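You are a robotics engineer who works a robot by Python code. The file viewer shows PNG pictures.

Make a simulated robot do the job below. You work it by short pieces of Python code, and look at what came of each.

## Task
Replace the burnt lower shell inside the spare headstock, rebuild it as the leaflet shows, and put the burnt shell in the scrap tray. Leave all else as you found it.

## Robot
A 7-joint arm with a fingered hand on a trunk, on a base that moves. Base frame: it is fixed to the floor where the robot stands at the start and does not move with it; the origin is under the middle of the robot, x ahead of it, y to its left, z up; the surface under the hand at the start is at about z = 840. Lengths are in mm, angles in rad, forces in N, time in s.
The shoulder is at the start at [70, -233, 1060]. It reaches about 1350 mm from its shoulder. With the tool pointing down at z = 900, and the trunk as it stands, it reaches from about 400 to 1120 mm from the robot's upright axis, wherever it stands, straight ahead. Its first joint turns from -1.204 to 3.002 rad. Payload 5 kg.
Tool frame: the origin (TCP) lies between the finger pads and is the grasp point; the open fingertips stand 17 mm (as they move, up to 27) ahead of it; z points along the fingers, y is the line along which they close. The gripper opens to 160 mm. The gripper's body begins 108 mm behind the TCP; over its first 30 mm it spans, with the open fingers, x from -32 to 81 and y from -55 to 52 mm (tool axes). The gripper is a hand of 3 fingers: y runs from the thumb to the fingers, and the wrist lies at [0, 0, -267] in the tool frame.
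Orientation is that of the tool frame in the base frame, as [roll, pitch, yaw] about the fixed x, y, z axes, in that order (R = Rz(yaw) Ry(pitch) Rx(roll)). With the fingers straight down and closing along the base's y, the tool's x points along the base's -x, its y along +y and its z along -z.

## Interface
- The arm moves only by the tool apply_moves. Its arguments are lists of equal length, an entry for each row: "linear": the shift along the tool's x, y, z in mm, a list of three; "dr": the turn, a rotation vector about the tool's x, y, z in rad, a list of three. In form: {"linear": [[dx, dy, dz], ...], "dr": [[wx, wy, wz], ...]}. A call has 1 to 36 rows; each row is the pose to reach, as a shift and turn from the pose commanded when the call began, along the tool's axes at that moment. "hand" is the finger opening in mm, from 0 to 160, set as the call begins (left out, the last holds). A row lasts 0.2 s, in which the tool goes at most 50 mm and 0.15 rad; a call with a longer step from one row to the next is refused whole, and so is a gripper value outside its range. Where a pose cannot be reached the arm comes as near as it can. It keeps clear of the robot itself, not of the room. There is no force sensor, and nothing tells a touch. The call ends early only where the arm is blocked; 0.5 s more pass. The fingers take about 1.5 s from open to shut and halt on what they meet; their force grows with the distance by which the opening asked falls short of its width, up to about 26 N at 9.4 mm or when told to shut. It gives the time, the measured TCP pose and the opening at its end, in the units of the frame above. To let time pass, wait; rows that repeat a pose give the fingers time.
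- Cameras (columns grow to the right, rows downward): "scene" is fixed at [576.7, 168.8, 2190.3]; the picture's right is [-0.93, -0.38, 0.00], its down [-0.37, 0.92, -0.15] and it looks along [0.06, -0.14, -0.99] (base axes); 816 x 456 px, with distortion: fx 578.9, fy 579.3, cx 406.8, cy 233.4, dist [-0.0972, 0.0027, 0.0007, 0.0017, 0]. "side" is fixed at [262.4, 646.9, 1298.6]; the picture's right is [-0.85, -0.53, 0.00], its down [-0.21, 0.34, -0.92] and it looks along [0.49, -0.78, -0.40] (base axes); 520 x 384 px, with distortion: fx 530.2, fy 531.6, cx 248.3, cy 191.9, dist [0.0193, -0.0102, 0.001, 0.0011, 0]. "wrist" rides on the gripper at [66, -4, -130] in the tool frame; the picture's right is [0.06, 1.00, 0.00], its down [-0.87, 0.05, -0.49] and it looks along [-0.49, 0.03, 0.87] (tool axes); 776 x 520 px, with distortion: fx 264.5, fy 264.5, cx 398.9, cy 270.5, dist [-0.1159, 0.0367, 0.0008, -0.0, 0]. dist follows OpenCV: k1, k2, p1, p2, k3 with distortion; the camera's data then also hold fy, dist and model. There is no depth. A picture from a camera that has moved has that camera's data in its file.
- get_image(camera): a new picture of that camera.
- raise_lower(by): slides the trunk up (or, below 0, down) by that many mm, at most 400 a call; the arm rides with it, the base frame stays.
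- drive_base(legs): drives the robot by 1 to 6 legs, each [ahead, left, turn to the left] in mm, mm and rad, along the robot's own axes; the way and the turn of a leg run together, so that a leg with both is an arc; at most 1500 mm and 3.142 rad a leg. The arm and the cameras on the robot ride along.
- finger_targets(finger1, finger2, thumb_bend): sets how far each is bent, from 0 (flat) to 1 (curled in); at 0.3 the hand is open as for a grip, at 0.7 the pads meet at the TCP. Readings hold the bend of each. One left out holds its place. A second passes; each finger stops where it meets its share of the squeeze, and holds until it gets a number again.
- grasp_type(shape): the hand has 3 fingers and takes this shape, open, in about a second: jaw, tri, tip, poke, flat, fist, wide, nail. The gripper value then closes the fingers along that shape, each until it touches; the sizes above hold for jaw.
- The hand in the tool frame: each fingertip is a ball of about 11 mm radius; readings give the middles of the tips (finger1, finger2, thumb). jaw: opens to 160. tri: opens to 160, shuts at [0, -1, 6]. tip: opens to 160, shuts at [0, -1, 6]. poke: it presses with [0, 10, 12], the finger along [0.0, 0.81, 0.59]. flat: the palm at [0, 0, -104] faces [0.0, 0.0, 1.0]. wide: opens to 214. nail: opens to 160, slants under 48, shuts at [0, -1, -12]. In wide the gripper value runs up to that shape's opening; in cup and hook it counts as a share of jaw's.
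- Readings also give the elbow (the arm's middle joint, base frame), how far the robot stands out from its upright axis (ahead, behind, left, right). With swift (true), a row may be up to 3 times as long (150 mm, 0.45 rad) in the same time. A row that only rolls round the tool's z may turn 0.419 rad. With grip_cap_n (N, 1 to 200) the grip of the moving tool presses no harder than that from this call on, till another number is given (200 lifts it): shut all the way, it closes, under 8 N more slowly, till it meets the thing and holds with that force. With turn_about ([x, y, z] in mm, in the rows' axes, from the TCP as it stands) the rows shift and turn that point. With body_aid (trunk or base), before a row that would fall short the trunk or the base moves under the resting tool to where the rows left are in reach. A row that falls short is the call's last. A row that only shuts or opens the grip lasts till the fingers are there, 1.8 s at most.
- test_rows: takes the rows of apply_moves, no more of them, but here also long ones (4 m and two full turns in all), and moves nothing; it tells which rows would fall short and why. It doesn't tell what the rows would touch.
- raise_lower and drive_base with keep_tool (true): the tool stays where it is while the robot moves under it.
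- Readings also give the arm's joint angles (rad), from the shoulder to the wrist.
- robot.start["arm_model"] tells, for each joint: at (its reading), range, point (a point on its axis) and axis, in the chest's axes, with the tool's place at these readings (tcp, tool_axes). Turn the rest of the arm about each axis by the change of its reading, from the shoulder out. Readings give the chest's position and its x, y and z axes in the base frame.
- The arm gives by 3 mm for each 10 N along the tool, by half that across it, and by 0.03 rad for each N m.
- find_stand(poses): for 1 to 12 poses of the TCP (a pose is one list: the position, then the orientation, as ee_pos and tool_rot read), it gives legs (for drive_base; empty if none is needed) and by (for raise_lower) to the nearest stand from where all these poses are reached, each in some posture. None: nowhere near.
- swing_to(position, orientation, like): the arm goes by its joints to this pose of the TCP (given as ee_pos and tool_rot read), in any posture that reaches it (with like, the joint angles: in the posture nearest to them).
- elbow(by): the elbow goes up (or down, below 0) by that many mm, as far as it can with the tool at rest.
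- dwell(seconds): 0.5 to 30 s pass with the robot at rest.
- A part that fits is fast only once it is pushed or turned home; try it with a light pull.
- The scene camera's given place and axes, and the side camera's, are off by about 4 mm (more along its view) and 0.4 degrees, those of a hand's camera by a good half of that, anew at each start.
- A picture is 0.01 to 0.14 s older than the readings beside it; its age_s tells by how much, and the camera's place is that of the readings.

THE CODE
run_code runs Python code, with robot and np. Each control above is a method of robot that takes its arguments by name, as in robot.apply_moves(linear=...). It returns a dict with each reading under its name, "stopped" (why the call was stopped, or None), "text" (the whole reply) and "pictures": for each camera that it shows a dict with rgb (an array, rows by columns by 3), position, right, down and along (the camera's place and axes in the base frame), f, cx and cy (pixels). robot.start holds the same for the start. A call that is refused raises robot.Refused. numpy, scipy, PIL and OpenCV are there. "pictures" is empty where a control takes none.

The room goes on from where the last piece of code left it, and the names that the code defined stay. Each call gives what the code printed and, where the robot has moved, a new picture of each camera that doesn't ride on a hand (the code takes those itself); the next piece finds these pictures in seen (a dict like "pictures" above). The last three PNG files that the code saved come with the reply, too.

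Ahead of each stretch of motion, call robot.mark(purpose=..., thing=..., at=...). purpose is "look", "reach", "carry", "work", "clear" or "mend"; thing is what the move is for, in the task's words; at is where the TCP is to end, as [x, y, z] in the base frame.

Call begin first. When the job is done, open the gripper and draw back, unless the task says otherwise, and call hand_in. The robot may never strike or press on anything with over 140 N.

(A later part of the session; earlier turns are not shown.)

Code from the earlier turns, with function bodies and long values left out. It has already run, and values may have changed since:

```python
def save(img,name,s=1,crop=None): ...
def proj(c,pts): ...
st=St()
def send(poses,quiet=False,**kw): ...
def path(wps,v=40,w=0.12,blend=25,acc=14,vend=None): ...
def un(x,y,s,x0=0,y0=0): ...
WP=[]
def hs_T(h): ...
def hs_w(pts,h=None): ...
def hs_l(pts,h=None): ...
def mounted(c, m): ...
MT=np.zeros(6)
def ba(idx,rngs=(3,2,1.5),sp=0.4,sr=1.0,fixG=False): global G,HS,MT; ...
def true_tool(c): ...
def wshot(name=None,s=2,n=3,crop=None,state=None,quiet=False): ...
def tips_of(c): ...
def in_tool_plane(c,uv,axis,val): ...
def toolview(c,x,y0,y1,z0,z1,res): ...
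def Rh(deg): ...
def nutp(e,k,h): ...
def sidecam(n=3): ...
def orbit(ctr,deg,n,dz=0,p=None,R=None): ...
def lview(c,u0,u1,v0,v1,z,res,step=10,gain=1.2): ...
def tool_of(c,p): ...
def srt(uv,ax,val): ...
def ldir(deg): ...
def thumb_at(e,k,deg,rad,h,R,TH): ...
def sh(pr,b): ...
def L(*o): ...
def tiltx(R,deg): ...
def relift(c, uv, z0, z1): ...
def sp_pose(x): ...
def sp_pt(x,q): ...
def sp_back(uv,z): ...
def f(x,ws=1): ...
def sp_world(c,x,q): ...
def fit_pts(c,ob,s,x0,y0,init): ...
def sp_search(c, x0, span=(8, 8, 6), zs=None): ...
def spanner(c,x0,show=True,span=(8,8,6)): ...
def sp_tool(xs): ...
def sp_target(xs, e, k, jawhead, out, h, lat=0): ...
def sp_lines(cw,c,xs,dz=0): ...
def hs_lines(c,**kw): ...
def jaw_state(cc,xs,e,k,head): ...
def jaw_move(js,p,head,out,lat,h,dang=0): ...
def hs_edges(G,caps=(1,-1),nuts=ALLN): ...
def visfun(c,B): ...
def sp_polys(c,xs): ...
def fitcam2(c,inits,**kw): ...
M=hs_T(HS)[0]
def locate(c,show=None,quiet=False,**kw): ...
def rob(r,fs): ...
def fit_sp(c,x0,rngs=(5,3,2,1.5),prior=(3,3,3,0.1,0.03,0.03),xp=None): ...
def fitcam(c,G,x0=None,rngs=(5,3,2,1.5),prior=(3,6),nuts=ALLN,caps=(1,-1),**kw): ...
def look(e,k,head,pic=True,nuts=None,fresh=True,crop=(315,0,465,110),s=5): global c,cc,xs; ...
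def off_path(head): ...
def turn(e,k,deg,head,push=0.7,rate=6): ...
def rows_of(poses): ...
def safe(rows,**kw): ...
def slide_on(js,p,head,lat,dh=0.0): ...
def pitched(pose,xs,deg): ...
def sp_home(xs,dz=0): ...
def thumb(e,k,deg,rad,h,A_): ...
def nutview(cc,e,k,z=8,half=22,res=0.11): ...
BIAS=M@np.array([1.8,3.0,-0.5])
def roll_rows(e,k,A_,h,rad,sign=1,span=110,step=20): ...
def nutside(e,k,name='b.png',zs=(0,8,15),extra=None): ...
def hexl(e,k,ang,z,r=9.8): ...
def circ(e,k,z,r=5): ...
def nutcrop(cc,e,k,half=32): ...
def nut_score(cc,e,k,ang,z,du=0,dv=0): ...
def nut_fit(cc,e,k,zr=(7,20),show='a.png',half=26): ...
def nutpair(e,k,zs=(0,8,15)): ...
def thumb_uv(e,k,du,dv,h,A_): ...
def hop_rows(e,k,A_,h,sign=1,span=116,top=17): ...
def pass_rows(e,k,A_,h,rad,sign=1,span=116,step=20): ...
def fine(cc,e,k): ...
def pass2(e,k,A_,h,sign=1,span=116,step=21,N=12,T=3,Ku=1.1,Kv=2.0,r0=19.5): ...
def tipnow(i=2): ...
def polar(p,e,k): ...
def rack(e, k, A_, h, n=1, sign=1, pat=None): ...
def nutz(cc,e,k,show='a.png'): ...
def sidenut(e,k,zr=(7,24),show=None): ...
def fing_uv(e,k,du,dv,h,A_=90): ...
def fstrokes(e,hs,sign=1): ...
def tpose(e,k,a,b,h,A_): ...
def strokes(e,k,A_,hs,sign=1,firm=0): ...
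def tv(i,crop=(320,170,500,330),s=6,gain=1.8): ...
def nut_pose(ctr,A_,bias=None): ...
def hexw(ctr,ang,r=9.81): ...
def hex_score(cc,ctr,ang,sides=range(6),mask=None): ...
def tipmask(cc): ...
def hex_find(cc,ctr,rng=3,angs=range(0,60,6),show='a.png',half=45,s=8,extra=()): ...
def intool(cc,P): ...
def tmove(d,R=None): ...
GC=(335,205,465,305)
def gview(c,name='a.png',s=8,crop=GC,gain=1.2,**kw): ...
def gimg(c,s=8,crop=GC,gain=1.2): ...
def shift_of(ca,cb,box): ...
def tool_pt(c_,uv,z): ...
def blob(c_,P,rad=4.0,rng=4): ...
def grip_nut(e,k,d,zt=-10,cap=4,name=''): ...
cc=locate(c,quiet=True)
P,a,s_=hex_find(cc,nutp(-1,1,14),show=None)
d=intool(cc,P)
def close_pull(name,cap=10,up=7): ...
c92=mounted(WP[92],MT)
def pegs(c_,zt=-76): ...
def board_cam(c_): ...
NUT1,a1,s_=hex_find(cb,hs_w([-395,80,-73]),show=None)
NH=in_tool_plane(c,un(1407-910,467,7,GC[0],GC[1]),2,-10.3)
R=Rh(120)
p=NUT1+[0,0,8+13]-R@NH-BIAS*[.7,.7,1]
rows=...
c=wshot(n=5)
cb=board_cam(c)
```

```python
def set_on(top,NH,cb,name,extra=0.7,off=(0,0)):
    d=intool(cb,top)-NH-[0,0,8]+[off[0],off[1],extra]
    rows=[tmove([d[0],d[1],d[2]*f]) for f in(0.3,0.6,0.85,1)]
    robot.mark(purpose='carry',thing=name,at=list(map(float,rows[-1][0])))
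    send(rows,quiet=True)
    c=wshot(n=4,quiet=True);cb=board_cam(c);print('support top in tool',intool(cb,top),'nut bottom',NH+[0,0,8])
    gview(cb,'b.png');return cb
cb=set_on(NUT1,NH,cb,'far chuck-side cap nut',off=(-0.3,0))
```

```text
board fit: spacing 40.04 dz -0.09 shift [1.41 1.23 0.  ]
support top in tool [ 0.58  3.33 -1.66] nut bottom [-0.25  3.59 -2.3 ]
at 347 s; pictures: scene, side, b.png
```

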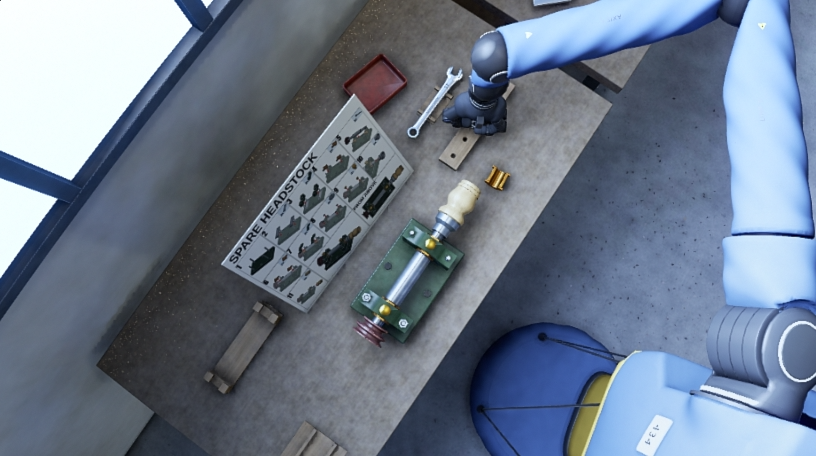

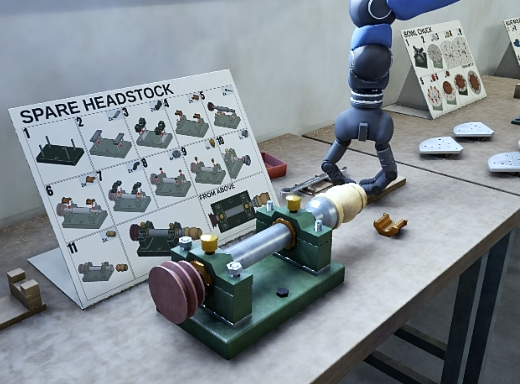

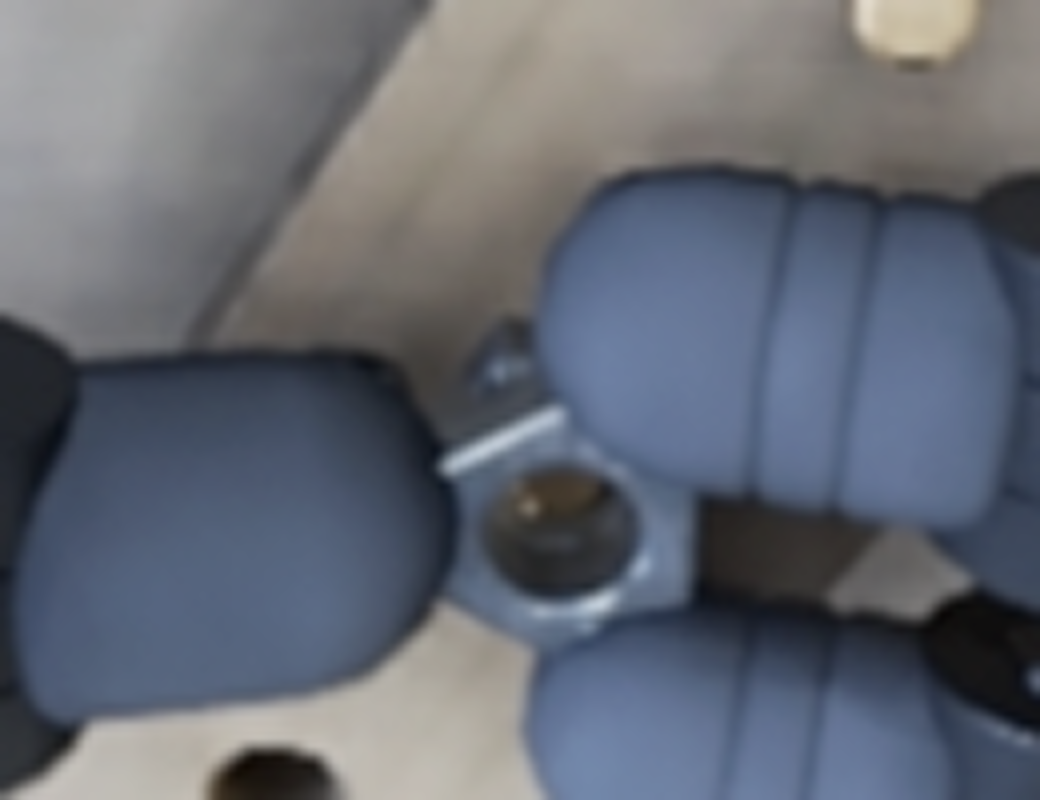

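```python
def let_go(name,up=22,op=29):
    robot.mark(purpose='clear',thing=name,at=list(map(float,st.p+[0,0,up])))
    send([(st.p,st.R)]*3+[tmove([0,0,-4]),tmove([0,0,-up*.6]),tmove([0,0,-up])],hand=op,quiet=True)
    return wshot(n=5,quiet=True)
c=let_go('far chuck-side cap nut');cb=board_cam(c)
NUT2,a2,s_=hex_find(cb,NUT1+[0,0,8],show='b.png');print(hs_l(NUT2),a2,s_)
if s_>28:
    p,R=nut_pose(nutp(1,-1,30),31.5)
    rows=path([(st.p+[0,0,45],Rh(116)),(hs_w([-280,45,55]),Rh(95)),(hs_w([-85,-15,68]),Rh(60)),(hs_w([60,-46,62]),Rh(34)),(p+[0,0,20],R,30),(p,R,20)],v=48,w=0.14,blend=18)
    print(len(rows))
    robot.mark(purpose='reach',thing='near pulley-side cap nut',at=list(map(float,p-[0,0,27])))
    safe(rows)
    c=wshot(n=6);cc=locate(c)
    P,a,s_=hex_find(cc,nutp(1,-1,14));print(hs_l(P),a,s_,'in tool',intool(cc,P))
```

```text
board fit: spacing 40.27 dz -0.62 shift [-0.66  0.91  0.  ]
[-394.7    81.48  -65.  ] 59.51188136999237 31.95638975045562
16
t 353.4 pos [575.8 177.2 965.3] H [ 82.78 -50.91 965.3 ] err [ 1.35  0.78 -0.25] rot err [-5.9  0.   5.2] open 26.6 stop None
   tips [[15.8, 24.9, -12.8], [-14.8, 24.8, -12.3], [0.6, -27.2, -13.1]] q [1.827, 0.487, -1.969, 2.187, -1.227, 0.024, 1.321]
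pic 108 tcp local [ 80.69 -46.34  30.18] off cmd [ 0.03  1.94 -0.32] rot [-6.7  0.2  3.7]
  fit: tcp shift [ 1.1  -0.97  1.75] rot [ 2.95 -0.94 -3.03] n 319 md 0.26
[ 85.8  -47.05  14.  ] 32.74233731859343 61.31245068108993 in tool [-2.33  3.35 17.91]
at 353 s; pictures: scene, side, b.png, a.png
```

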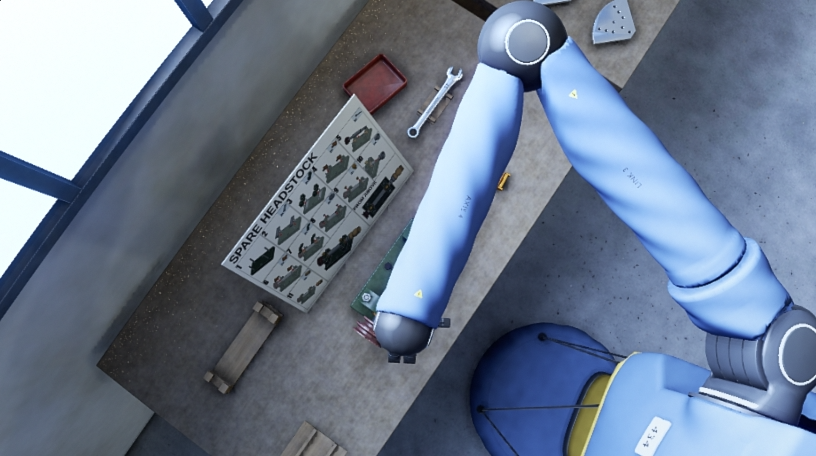

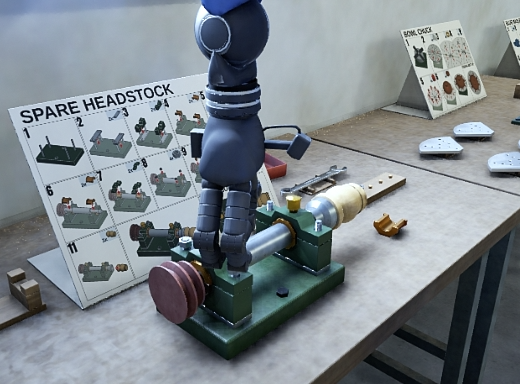

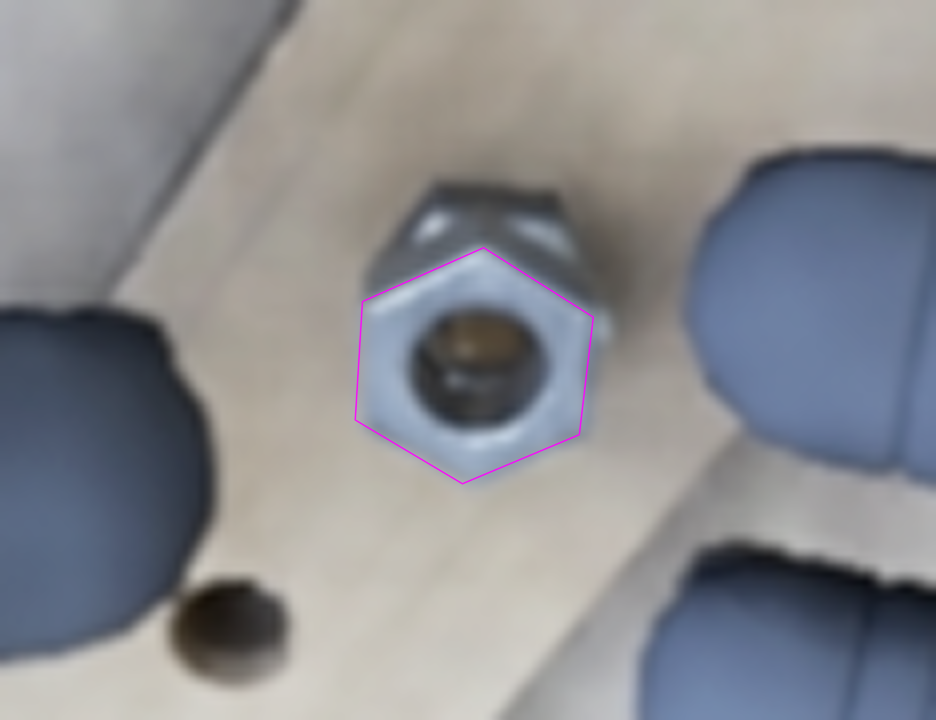

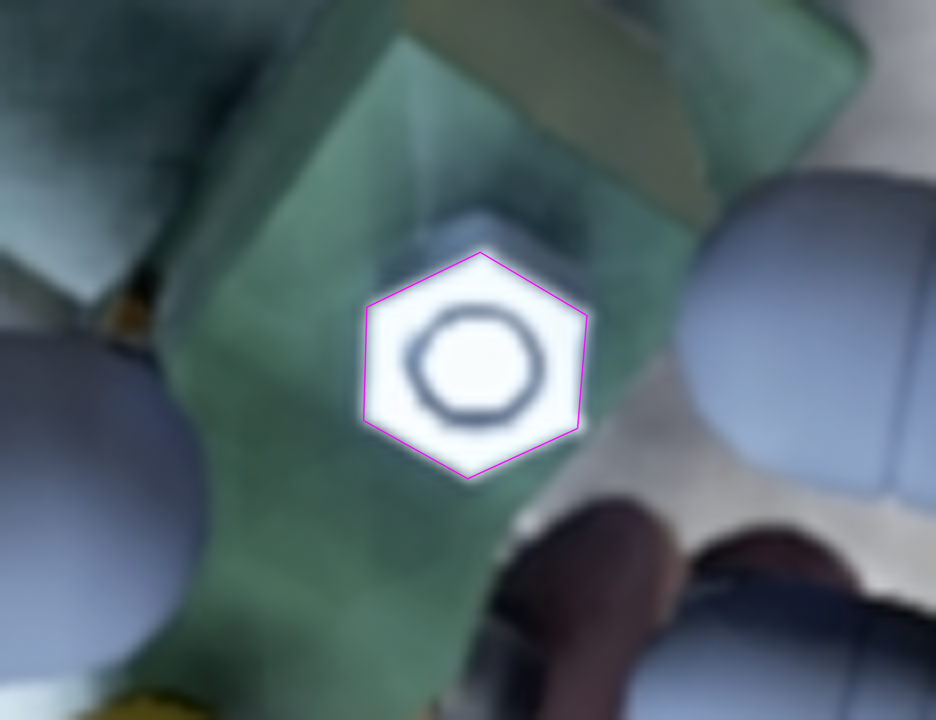

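```python
def down_to_nut(e,k,d,zt=-11.8,name=''):
    p,R=tmove([d[0]*0.8,(d[1]-3.3)*0.8,d[2]-zt-0.4])
    robot.mark(purpose='reach',thing=name,at=list(map(float,p)))
    send(path([(p,R)],v=14,acc=6),quiet=True)
    c=wshot(n=4,quiet=True);cc=locate(c,quiet=True)
    P,a,s_=hex_find(cc,nutp(e,k,14),show=None);d=intool(cc,P);print('down: nut',hs_l(P),round(a),round(s_),'in tool',d,st.last['fingertips'])
    return d
d=down_to_nut(1,-1,intool(cc,P),name='near pulley-side cap nut')
if abs(d[0])<1.5 and d[2]<-10.5: c=close_pull('near pulley-side cap nut')
else: save(gimg(WP[-1]),'a.png')
```

```text
down: nut [ 85.51 -47.68  14.  ] 32 61 in tool [ -0.87   2.91 -11.98] [[15.8, 24.9, -12.8], [-14.8, 24.8, -12.3], [-0.4, -26.2, -13.3]]
t 355.5 pos [576.7 177.6 935.4] H [ 83.37 -50.11 935.4 ] err [ 0.51  0.53 -0.83] rot err [-3.7 -0.2  5.2] open 14.8 stop None
   tips [[14.9, 21.9, -10.4], [-14.7, 14.8, -11.6], [-0.1, -16.9, -13.3]] q [1.782, 0.482, -1.986, 2.168, -1.213, -0.023, 1.304]
t 357.3 pos [577.2 177.1 941.5] H [ 82.99 -49.52 941.5 ] err [ 1.01  0.03 -1.73] rot err [-4.1  0.7  5.2] open 7.6 stop None
   tips [[16.1, 18.6, -12.9], [-14.7, 10.3, -12.6], [0.3, -14.0, -14.2]] q [1.789, 0.483, -1.981, 2.169, -1.218, -0.012, 1.306]
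at 357 s; pictures: scene, side, a.png
```

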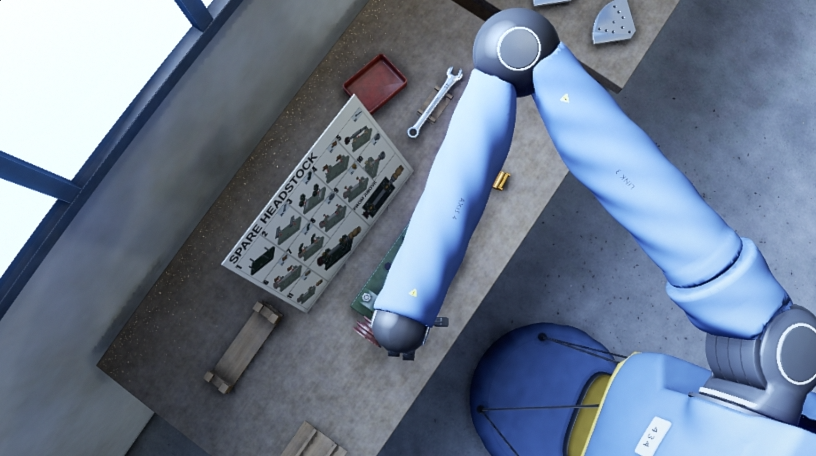

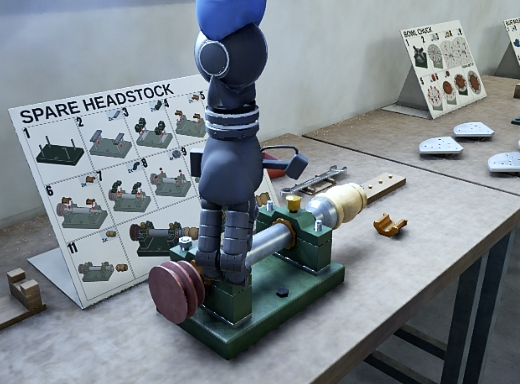

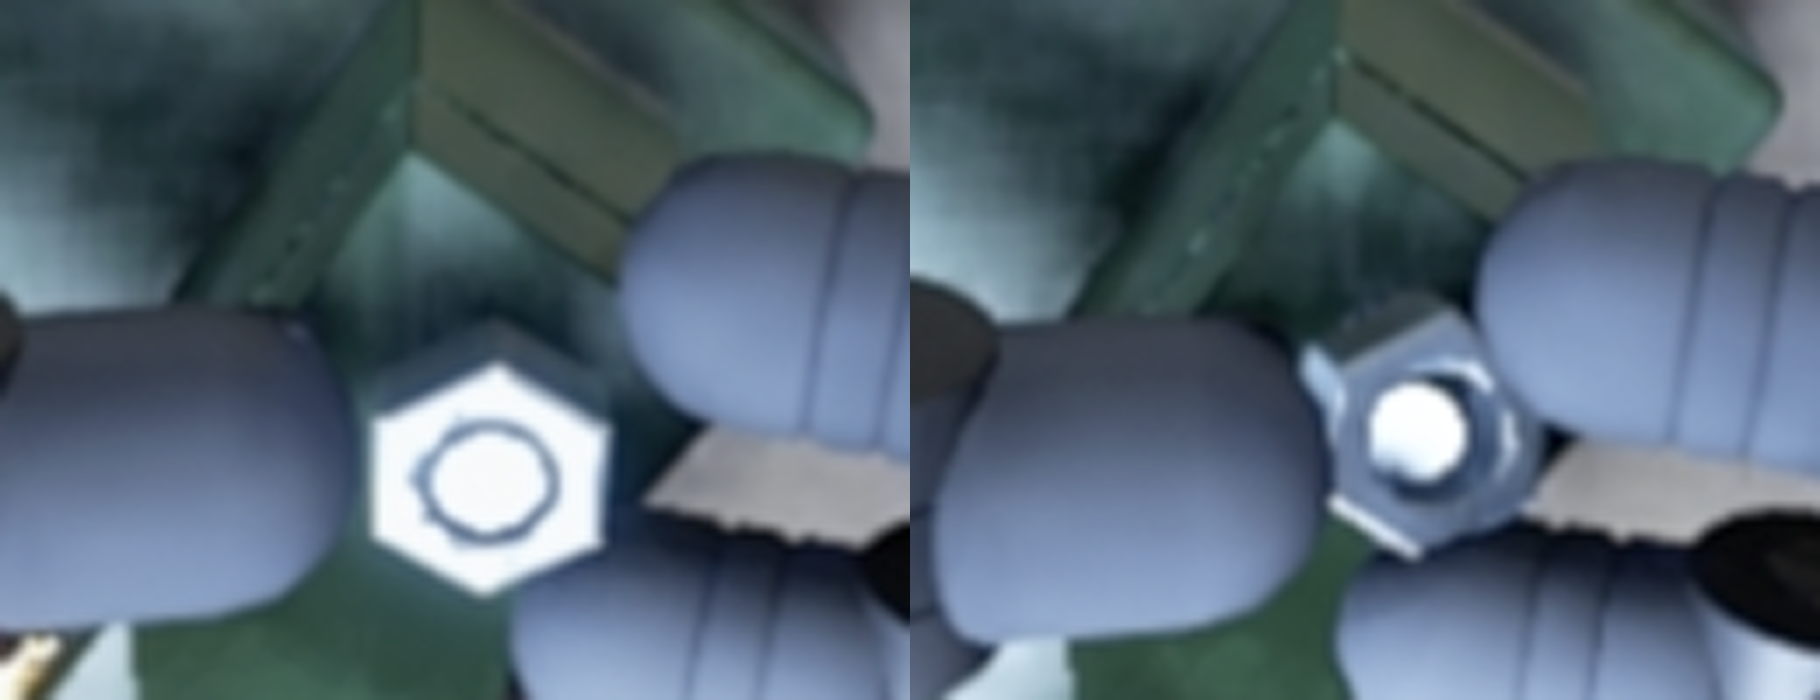

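```python
robot.mark(purpose='mend',thing='near pulley-side cap nut',at=list(map(float,tmove([0,0,5.5])[0])))
send([(st.p,st.R)]*3+[tmove([-0.3,-0.2,2]),tmove([-0.6,-0.3,4.2]),tmove([-0.6,-0.3,5.6])],hand=19,quiet=True)
c=wshot(n=4,quiet=True);cc=locate(c,quiet=True)
P,a,s_=hex_find(cc,nutp(1,-1,14),show=None);d=intool(cc,P);print('down: nut',hs_l(P),round(a),round(s_),'in tool',d,st.last['fingertips'],hs_l(cc['tcp']))
save(gimg(c,8),'a.png')
```

```text
down: nut [ 84.57 -49.24  14.  ] 35 63 in tool [  0.88   4.28 -11.05] [[14.4, 19.8, -11.6], [-14.6, 20.5, -12.9], [0.1, -20.7, -13.9]] [ 81.42 -46.18   2.96]
at 360 s; pictures: scene, side, a.png
```

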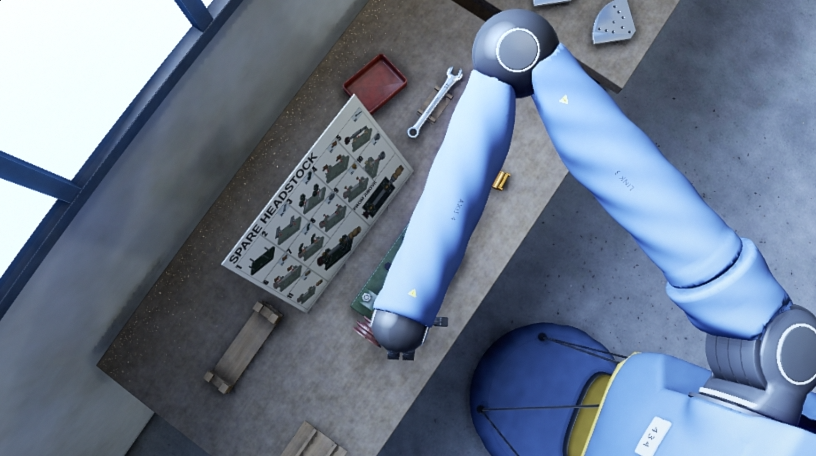

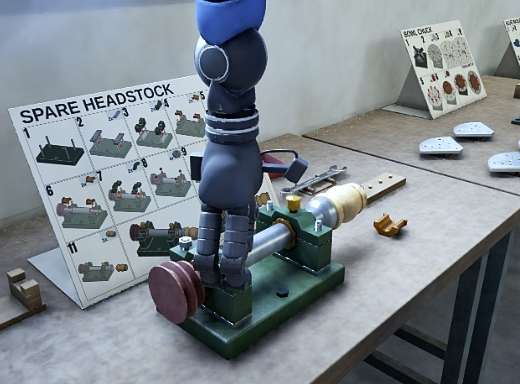

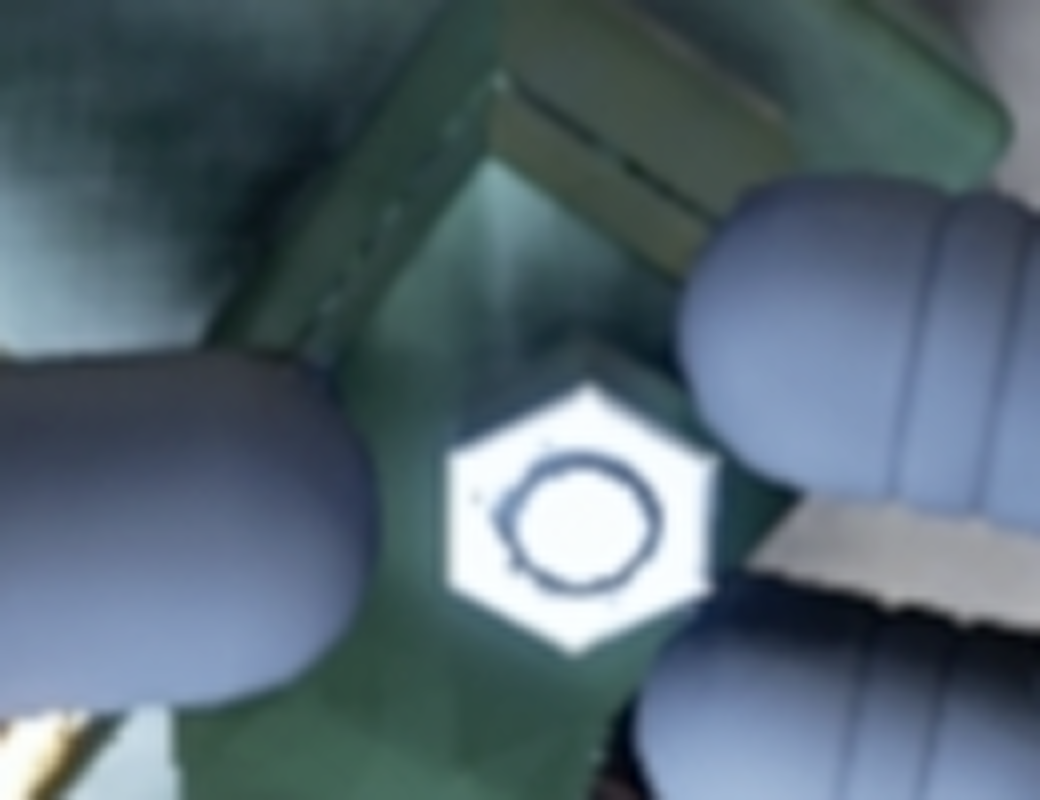

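```python
def close_pull(name,cap=10,up=7):
    robot.mark(purpose='work',thing=name,at=list(map(float,st.p+[0,0,up])))
    r=send([(st.p,st.R)]*3,hand=0,grip_cap_n=cap)
    c0=c1=wshot(n=4,quiet=True);t=np.array(r['fingertips'])
    if max(t[0,1],t[1,1])<16.5 and t[2,1]>-19:
        send([tmove([0,0,-up*.28]),tmove([0,0,-up*.64]),tmove([0,0,-up])])
        c1=wshot(n=4,quiet=True)
    else: print('not pulled')
    save(np.hstack([gimg(c0,7),gimg(c1,7)]),'a.png');return c1
c=close_pull('near pulley-side cap nut',cap=9)
```

```text
t 361.0 pos [576.3 178.3 935.7] H [ 83.96 -50.66 935.7 ] err [-0.56  1.32 -1.93] rot err [-4.1  0.7  6.2] open 3.6 stop None
   tips [[15.9, 12.5, -10.5], [-15.4, 10.0, -11.9], [0.0, -14.8, -12.5]] q [1.787, 0.48, -1.991, 2.166, -1.206, -0.019, 1.304]
t 362.1 pos [575.8 177.3 943.7] H [ 82.88 -50.93 943.7 ] err [-1.06  0.32 -0.93] rot err [-5.6 -0.9  6.2] open 1.7 stop None
   tips [[15.9, 12.5, -10.5], [-14.6, 9.6, -11.8], [0.2, -14.3, -13.3]] q [1.798, 0.483, -1.984, 2.171, -1.213, -0.009, 1.307]
at 362 s; pictures: scene, side, a.png
```

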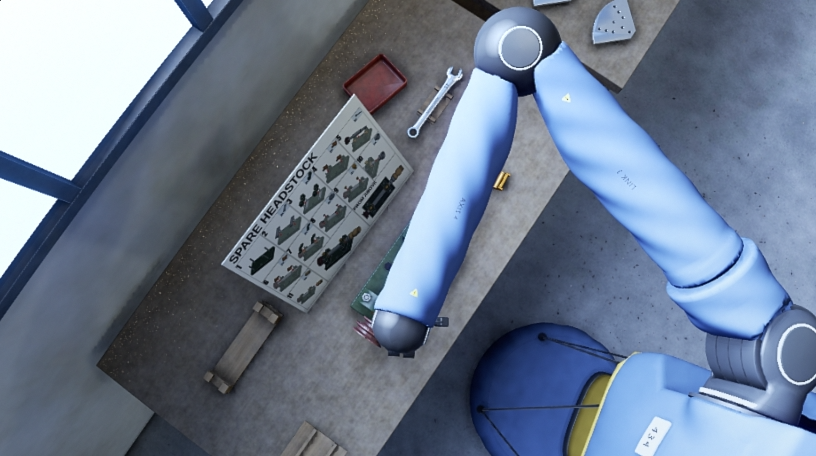

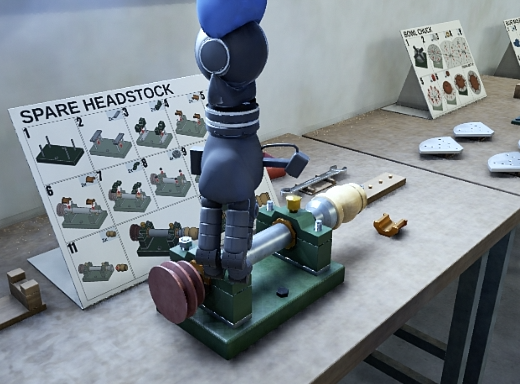

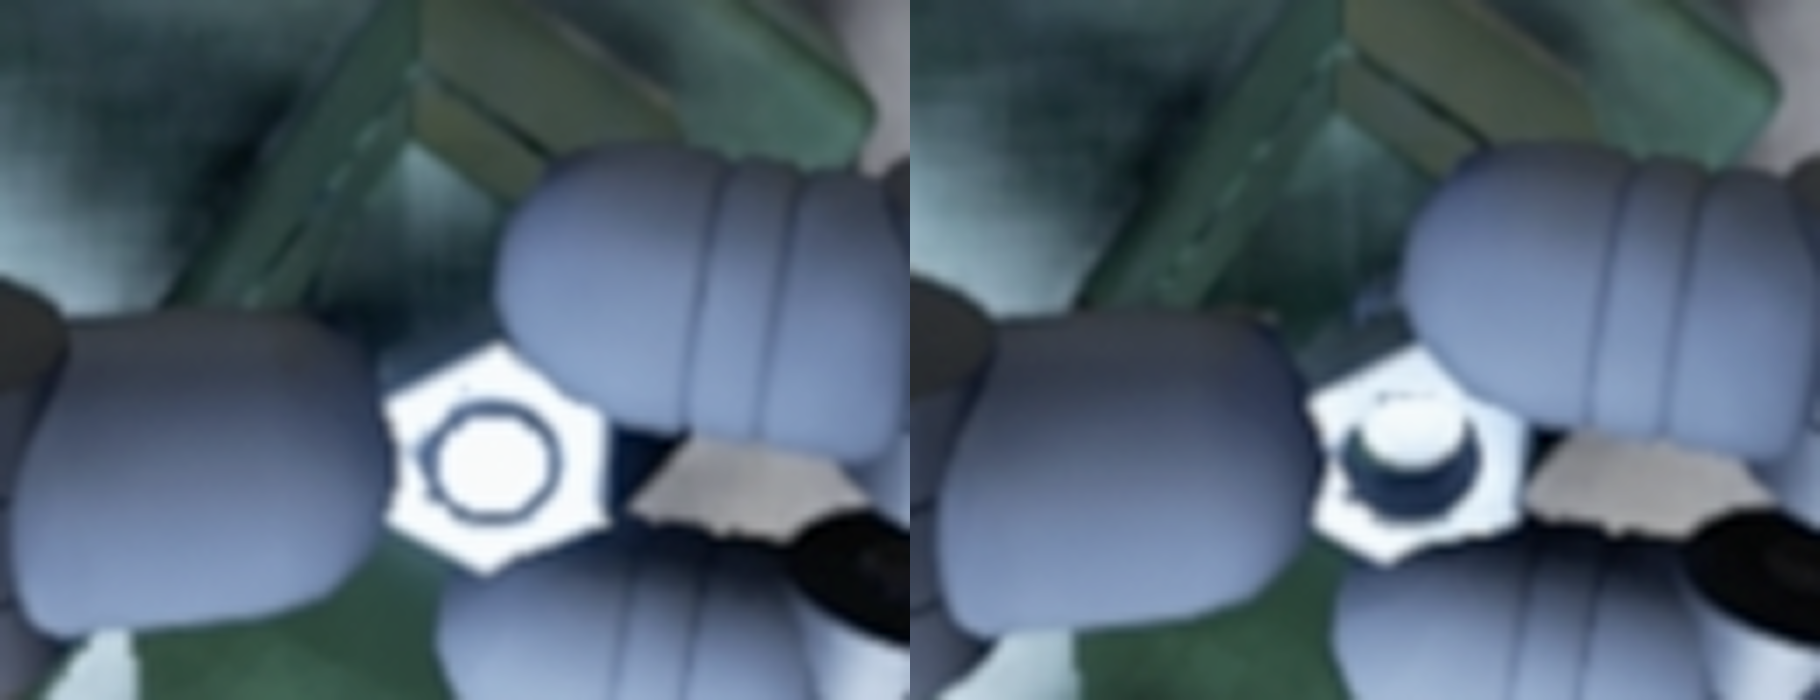

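```python
NH=in_tool_plane(c,un(1411-910,456,7,GC[0],GC[1]),2,-10.3);print(NH)
TOP=(NUT2+NUT1+[0,0,8])/2
BB=M@np.array([-0.3,3.0,0])     # usual offset of the hand at the peg board
R=Rh(60);p=TOP+[0,0,8+13]-R@NH-BB
rows=path([(st.p+[0,0,7],st.R,6),(st.p+[0,0,50],st.R,28),(hs_w([-85,-12,68]),Rh(43)),(hs_w([-260,42,55]),Rh(54)),(hs_w([-360,72,18]),Rh(59)),(p+[0,0,22],R,35),(p,R,14)],v=45,w=0.13,blend=18,acc=10)
print(len(rows))
robot.mark(purpose='carry',thing='near pulley-side cap nut',at=list(map(float,p-[0,0,13])))
safe(rows,grip_cap_n=4)
c=wshot(n=5);cb=board_cam(c);print('top in tool',intool(cb,TOP))
gview(cb,'b.png',lines=[proj(cb,hexw(NUT2,a2+30))])
```

```text
[  0.72   3.82 -10.3 ]
19
t 366.9 pos [ 601.8 -317.3  879.2] H [-394.11   82.45  879.2 ] err [ 2.68  0.29 -1.55] rot err [ 2.5 -1.7  3.8] open 2.1 stop None
   tips [[14.5, 12.5, -10.4], [-14.6, 9.6, -11.8], [0.1, -15.4, -13.1]] q [1.822, 1.278, -2.154, 1.906, -1.223, -0.047, -0.236]
pic 115 tcp local [-394.99   84.31  -54.08] off cmd [1.54 2.41 0.22] rot [ 2.2 -1.3  4.1]
  board fit: spacing 40.12 dz -0.27 shift [-0.45  0.75  0.  ]
top in tool [ 2.01  3.26 10.65]
at 367 s; pictures: scene, side, b.png
```

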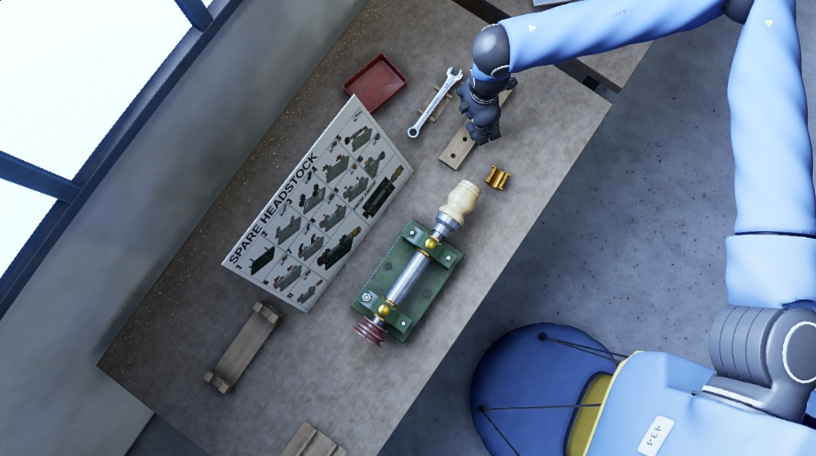

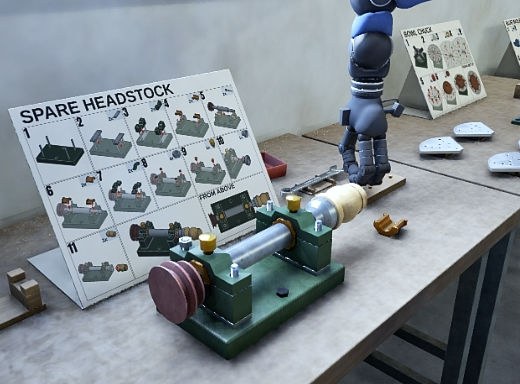

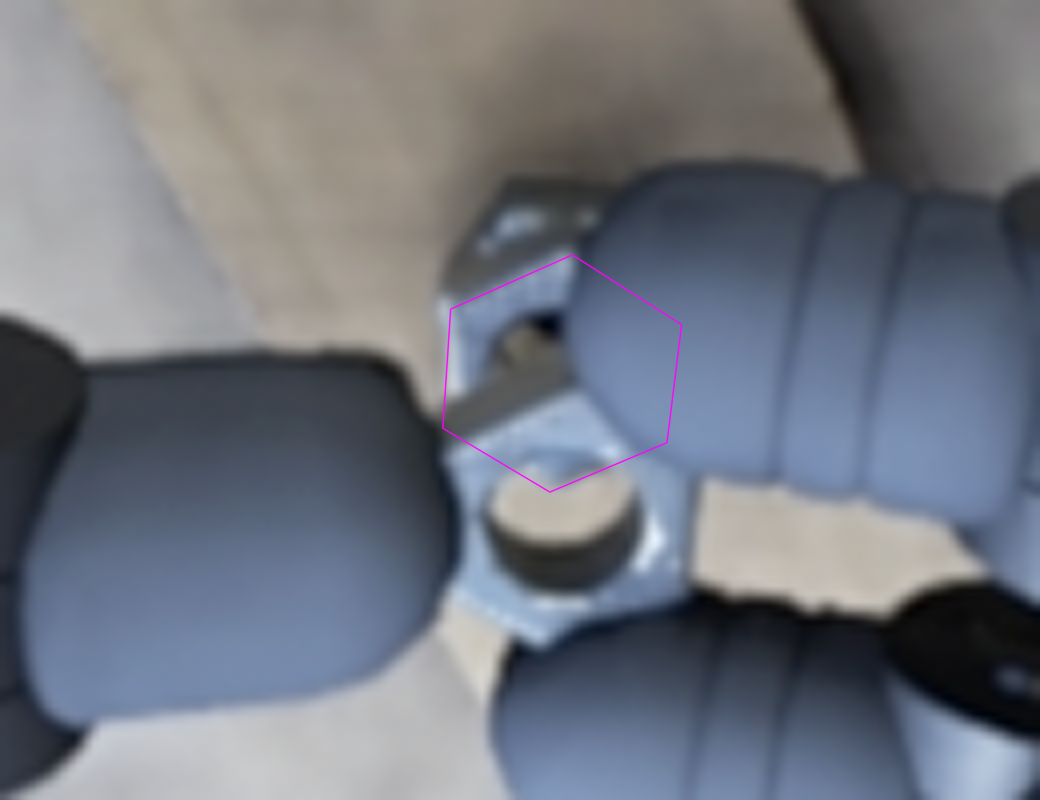

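```python
cb=set_on(TOP,NH,cb,'near pulley-side cap nut',off=(-0.3,0.1))
d=intool(cb,TOP)-NH-[0,0,8]
if np.hypot(d[0],d[1])<2.2 and abs(d[2])<2:
    c=let_go('near pulley-side cap nut',op=25);cb=board_cam(c)
    NUT3,a3,s_=hex_find(cb,NUT2+[0,0,8],show='b.png');print(hs_l(NUT3),a3,s_)
    if s_>28:
        p,R=nut_pose(nutp(1,1,30),-30)
        rows=path([(st.p+[0,0,45],Rh(56)),(hs_w([-280,70,55]),Rh(35)),(hs_w([-85,58,62]),Rh(0)),(hs_w([60,48,60]),Rh(-27)),(p+[0,0,20],R,30),(p,R,20)],v=48,w=0.14,blend=18)
        print(len(rows))
        robot.mark(purpose='reach',thing='far pulley-side cap nut',at=list(map(float,p-[0,0,27])))
        safe(rows)
        c=wshot(n=6);cc=locate(c)
        P,a,s_=hex_find(cc,nutp(1,1,14));print(hs_l(P),a,s_,'in tool',intool(cc,P))
```

```text
board fit: spacing 40.14 dz -0.29 shift [ 0.37 -0.94  0.  ]
support top in tool [0.96 4.29 0.51] nut bottom [ 0.72  3.82 -2.3 ]
at 368 s; pictures: scene, side, b.png
```

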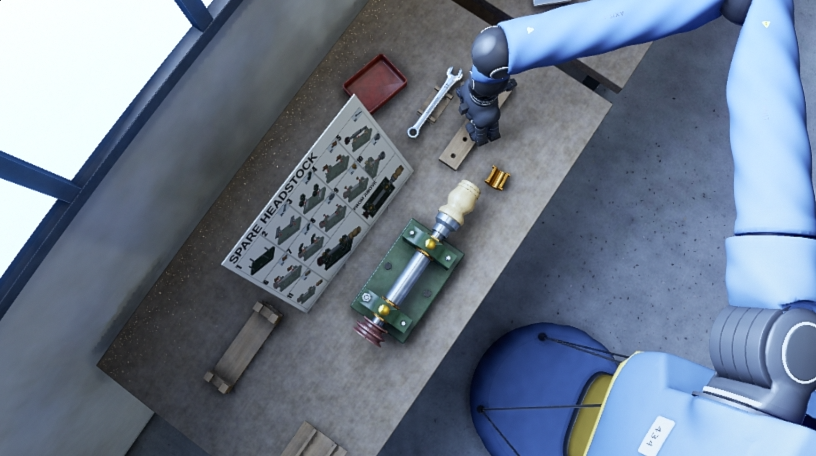

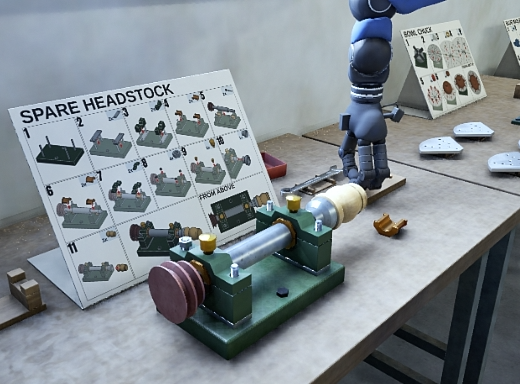

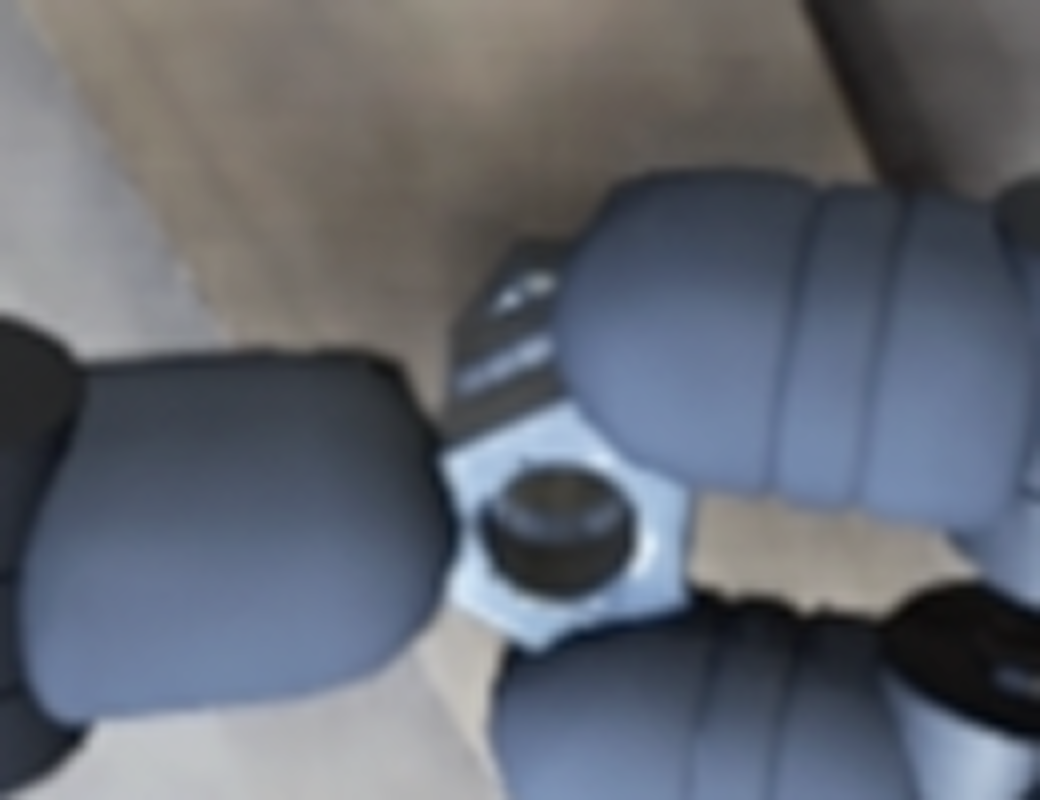

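```python
print(np.array(st.last['ee_pos'])-st.p)
send([tmove([0.2,0.2,1.8])],quiet=True)
c=let_go('near pulley-side cap nut',op=25);cb=board_cam(c)
NUT3,a3,s_=hex_find(cb,NUT2+[0,0,8],show='b.png');print(hs_l(NUT3),a3,s_)
if s_>28:
    p,R=nut_pose(nutp(1,1,30),-30)
    rows=path([(st.p+[0,0,45],Rh(56)),(hs_w([-280,70,55]),Rh(35)),(hs_w([-85,58,62]),Rh(0)),(hs_w([60,48,60]),Rh(-27)),(p+[0,0,20],R,30),(p,R,20)],v=48,w=0.14,blend=18)
    print(len(rows))
    robot.mark(purpose='reach',thing='far pulley-side cap nut',at=list(map(float,p-[0,0,27])))
    safe(rows)
    c=wshot(n=6);cc=locate(c)
    P,a,s_=hex_find(cc,nutp(1,1,14));print(hs_l(P),a,s_,'in tool',intool(cc,P))
```

```text
[ 1.61 -0.16  3.11]
  board fit: spacing 40.19 dz -0.45 shift [-0.03  0.74  0.  ]
[-395.36   84.58  -57.  ] 59.1960593071384 36.20505881246812
16
t 374.6 pos [665.  156.5 964.7] H [ 82.06  40.66 964.7 ] err [ 0.3  -0.03 -0.85] rot err [-1.8 -1.1  2.4] open 26.5 stop None
   tips [[15.4, 22.2, -11.7], [-14.5, 22.1, -11.4], [-0.5, -24.8, -13.1]] q [1.81, 0.51, -1.974, 1.993, -1.23, 0.07, 2.19]
pic 118 tcp local [80.19 45.09 31.81] off cmd [-0.42  0.94  1.31] rot [-0.5 -0.7  2.4]
  fit: tcp shift [-0.84 -0.25 -1.02] rot [-0.61 -0.85  1.19] n 317 md 0.26
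[84.4  47.01 14.  ] 23.07151509668991 48.13556786606796 in tool [ 0.66  5.45 16.79]
at 375 s; pictures: scene, side, b.png, a.png
```

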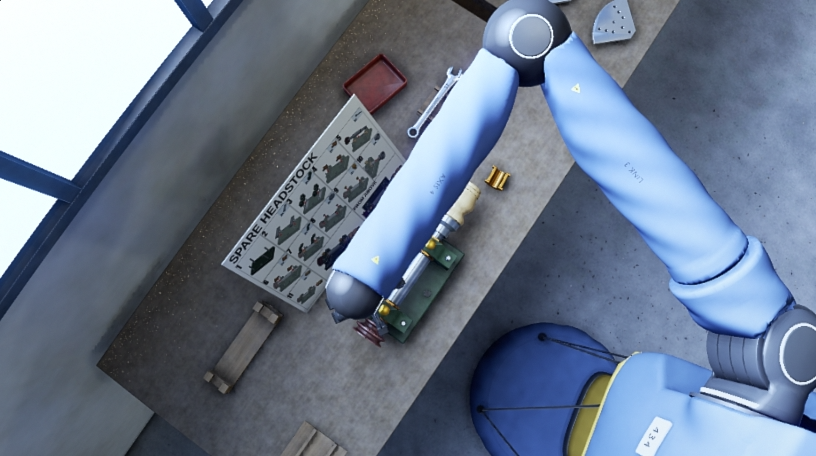

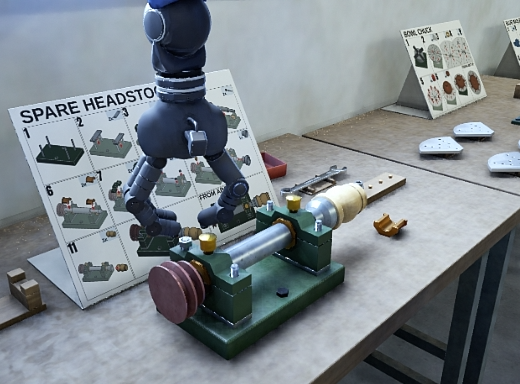

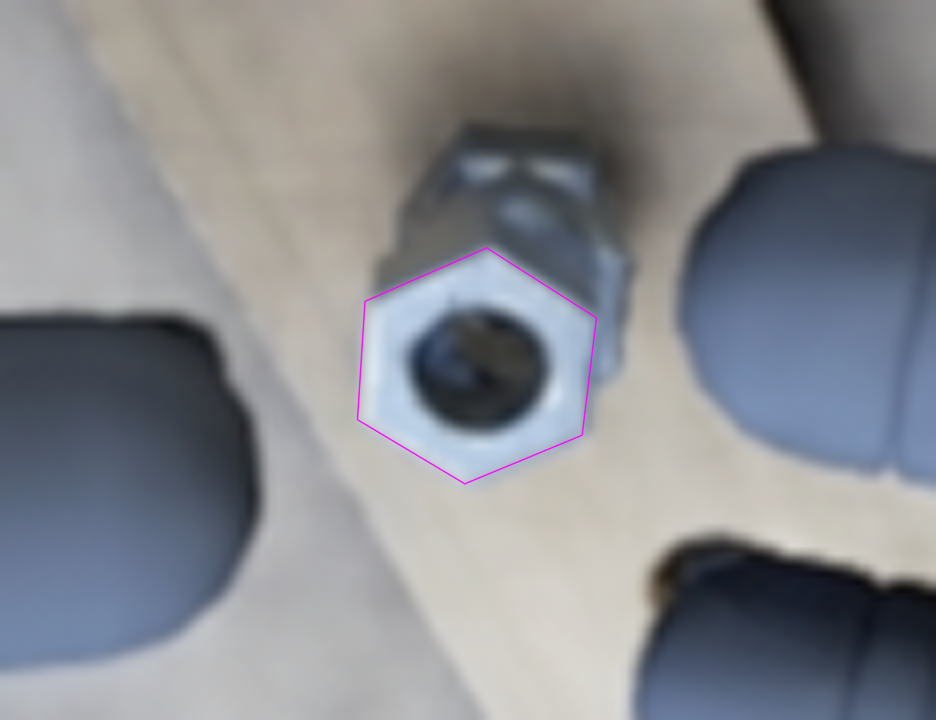

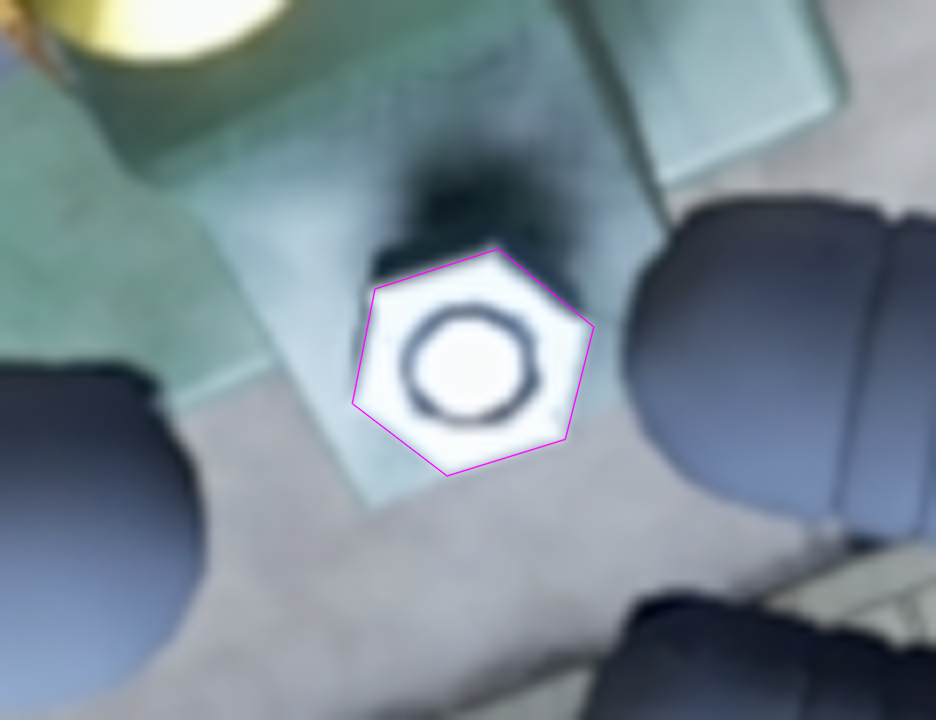

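```python
d=down_to_nut(1,1,intool(cc,P),zt=-10.9,name='far pulley-side cap nut')
if abs(d[0])<1.5 and -11.9<d[2]<-10: c=close_pull('far pulley-side cap nut',cap=11)
else: save(gimg(WP[-1]),'a.png')
```

```text
down: nut [85.29 47.19 14.  ] 24 49 in tool [  0.07   3.42 -10.87] [[15.4, 22.2, -11.7], [-14.5, 22.1, -11.4], [-0.5, -24.8, -13.1]]
t 377.4 pos [666.7 157.9 937.9] H [ 83.8   42.02 937.9 ] err [ 1.23 -0.25 -0.36] rot err [-0.2 -2.6  2.4] open 3.8 stop None
   tips [[15.0, 11.0, -11.8], [-14.9, 10.7, -12.1], [-0.2, -16.2, -11.9]] q [1.77, 0.503, -1.986, 1.974, -1.215, 0.031, 2.178]
t 378.3 pos [665.7 157.1 941.3] H [ 82.8   41.21 941.3 ] err [ 0.23 -1.05 -3.96] rot err [-0.4  0.4  2.4] open 1.4 stop None
   tips [[15.2, 10.3, -11.4], [-15.9, 10.7, -11.2], [0.4, -14.3, -14.1]] q [1.782, 0.501, -1.991, 1.977, -1.211, 0.042, 2.183]
at 378 s; pictures: scene, side, a.png
```

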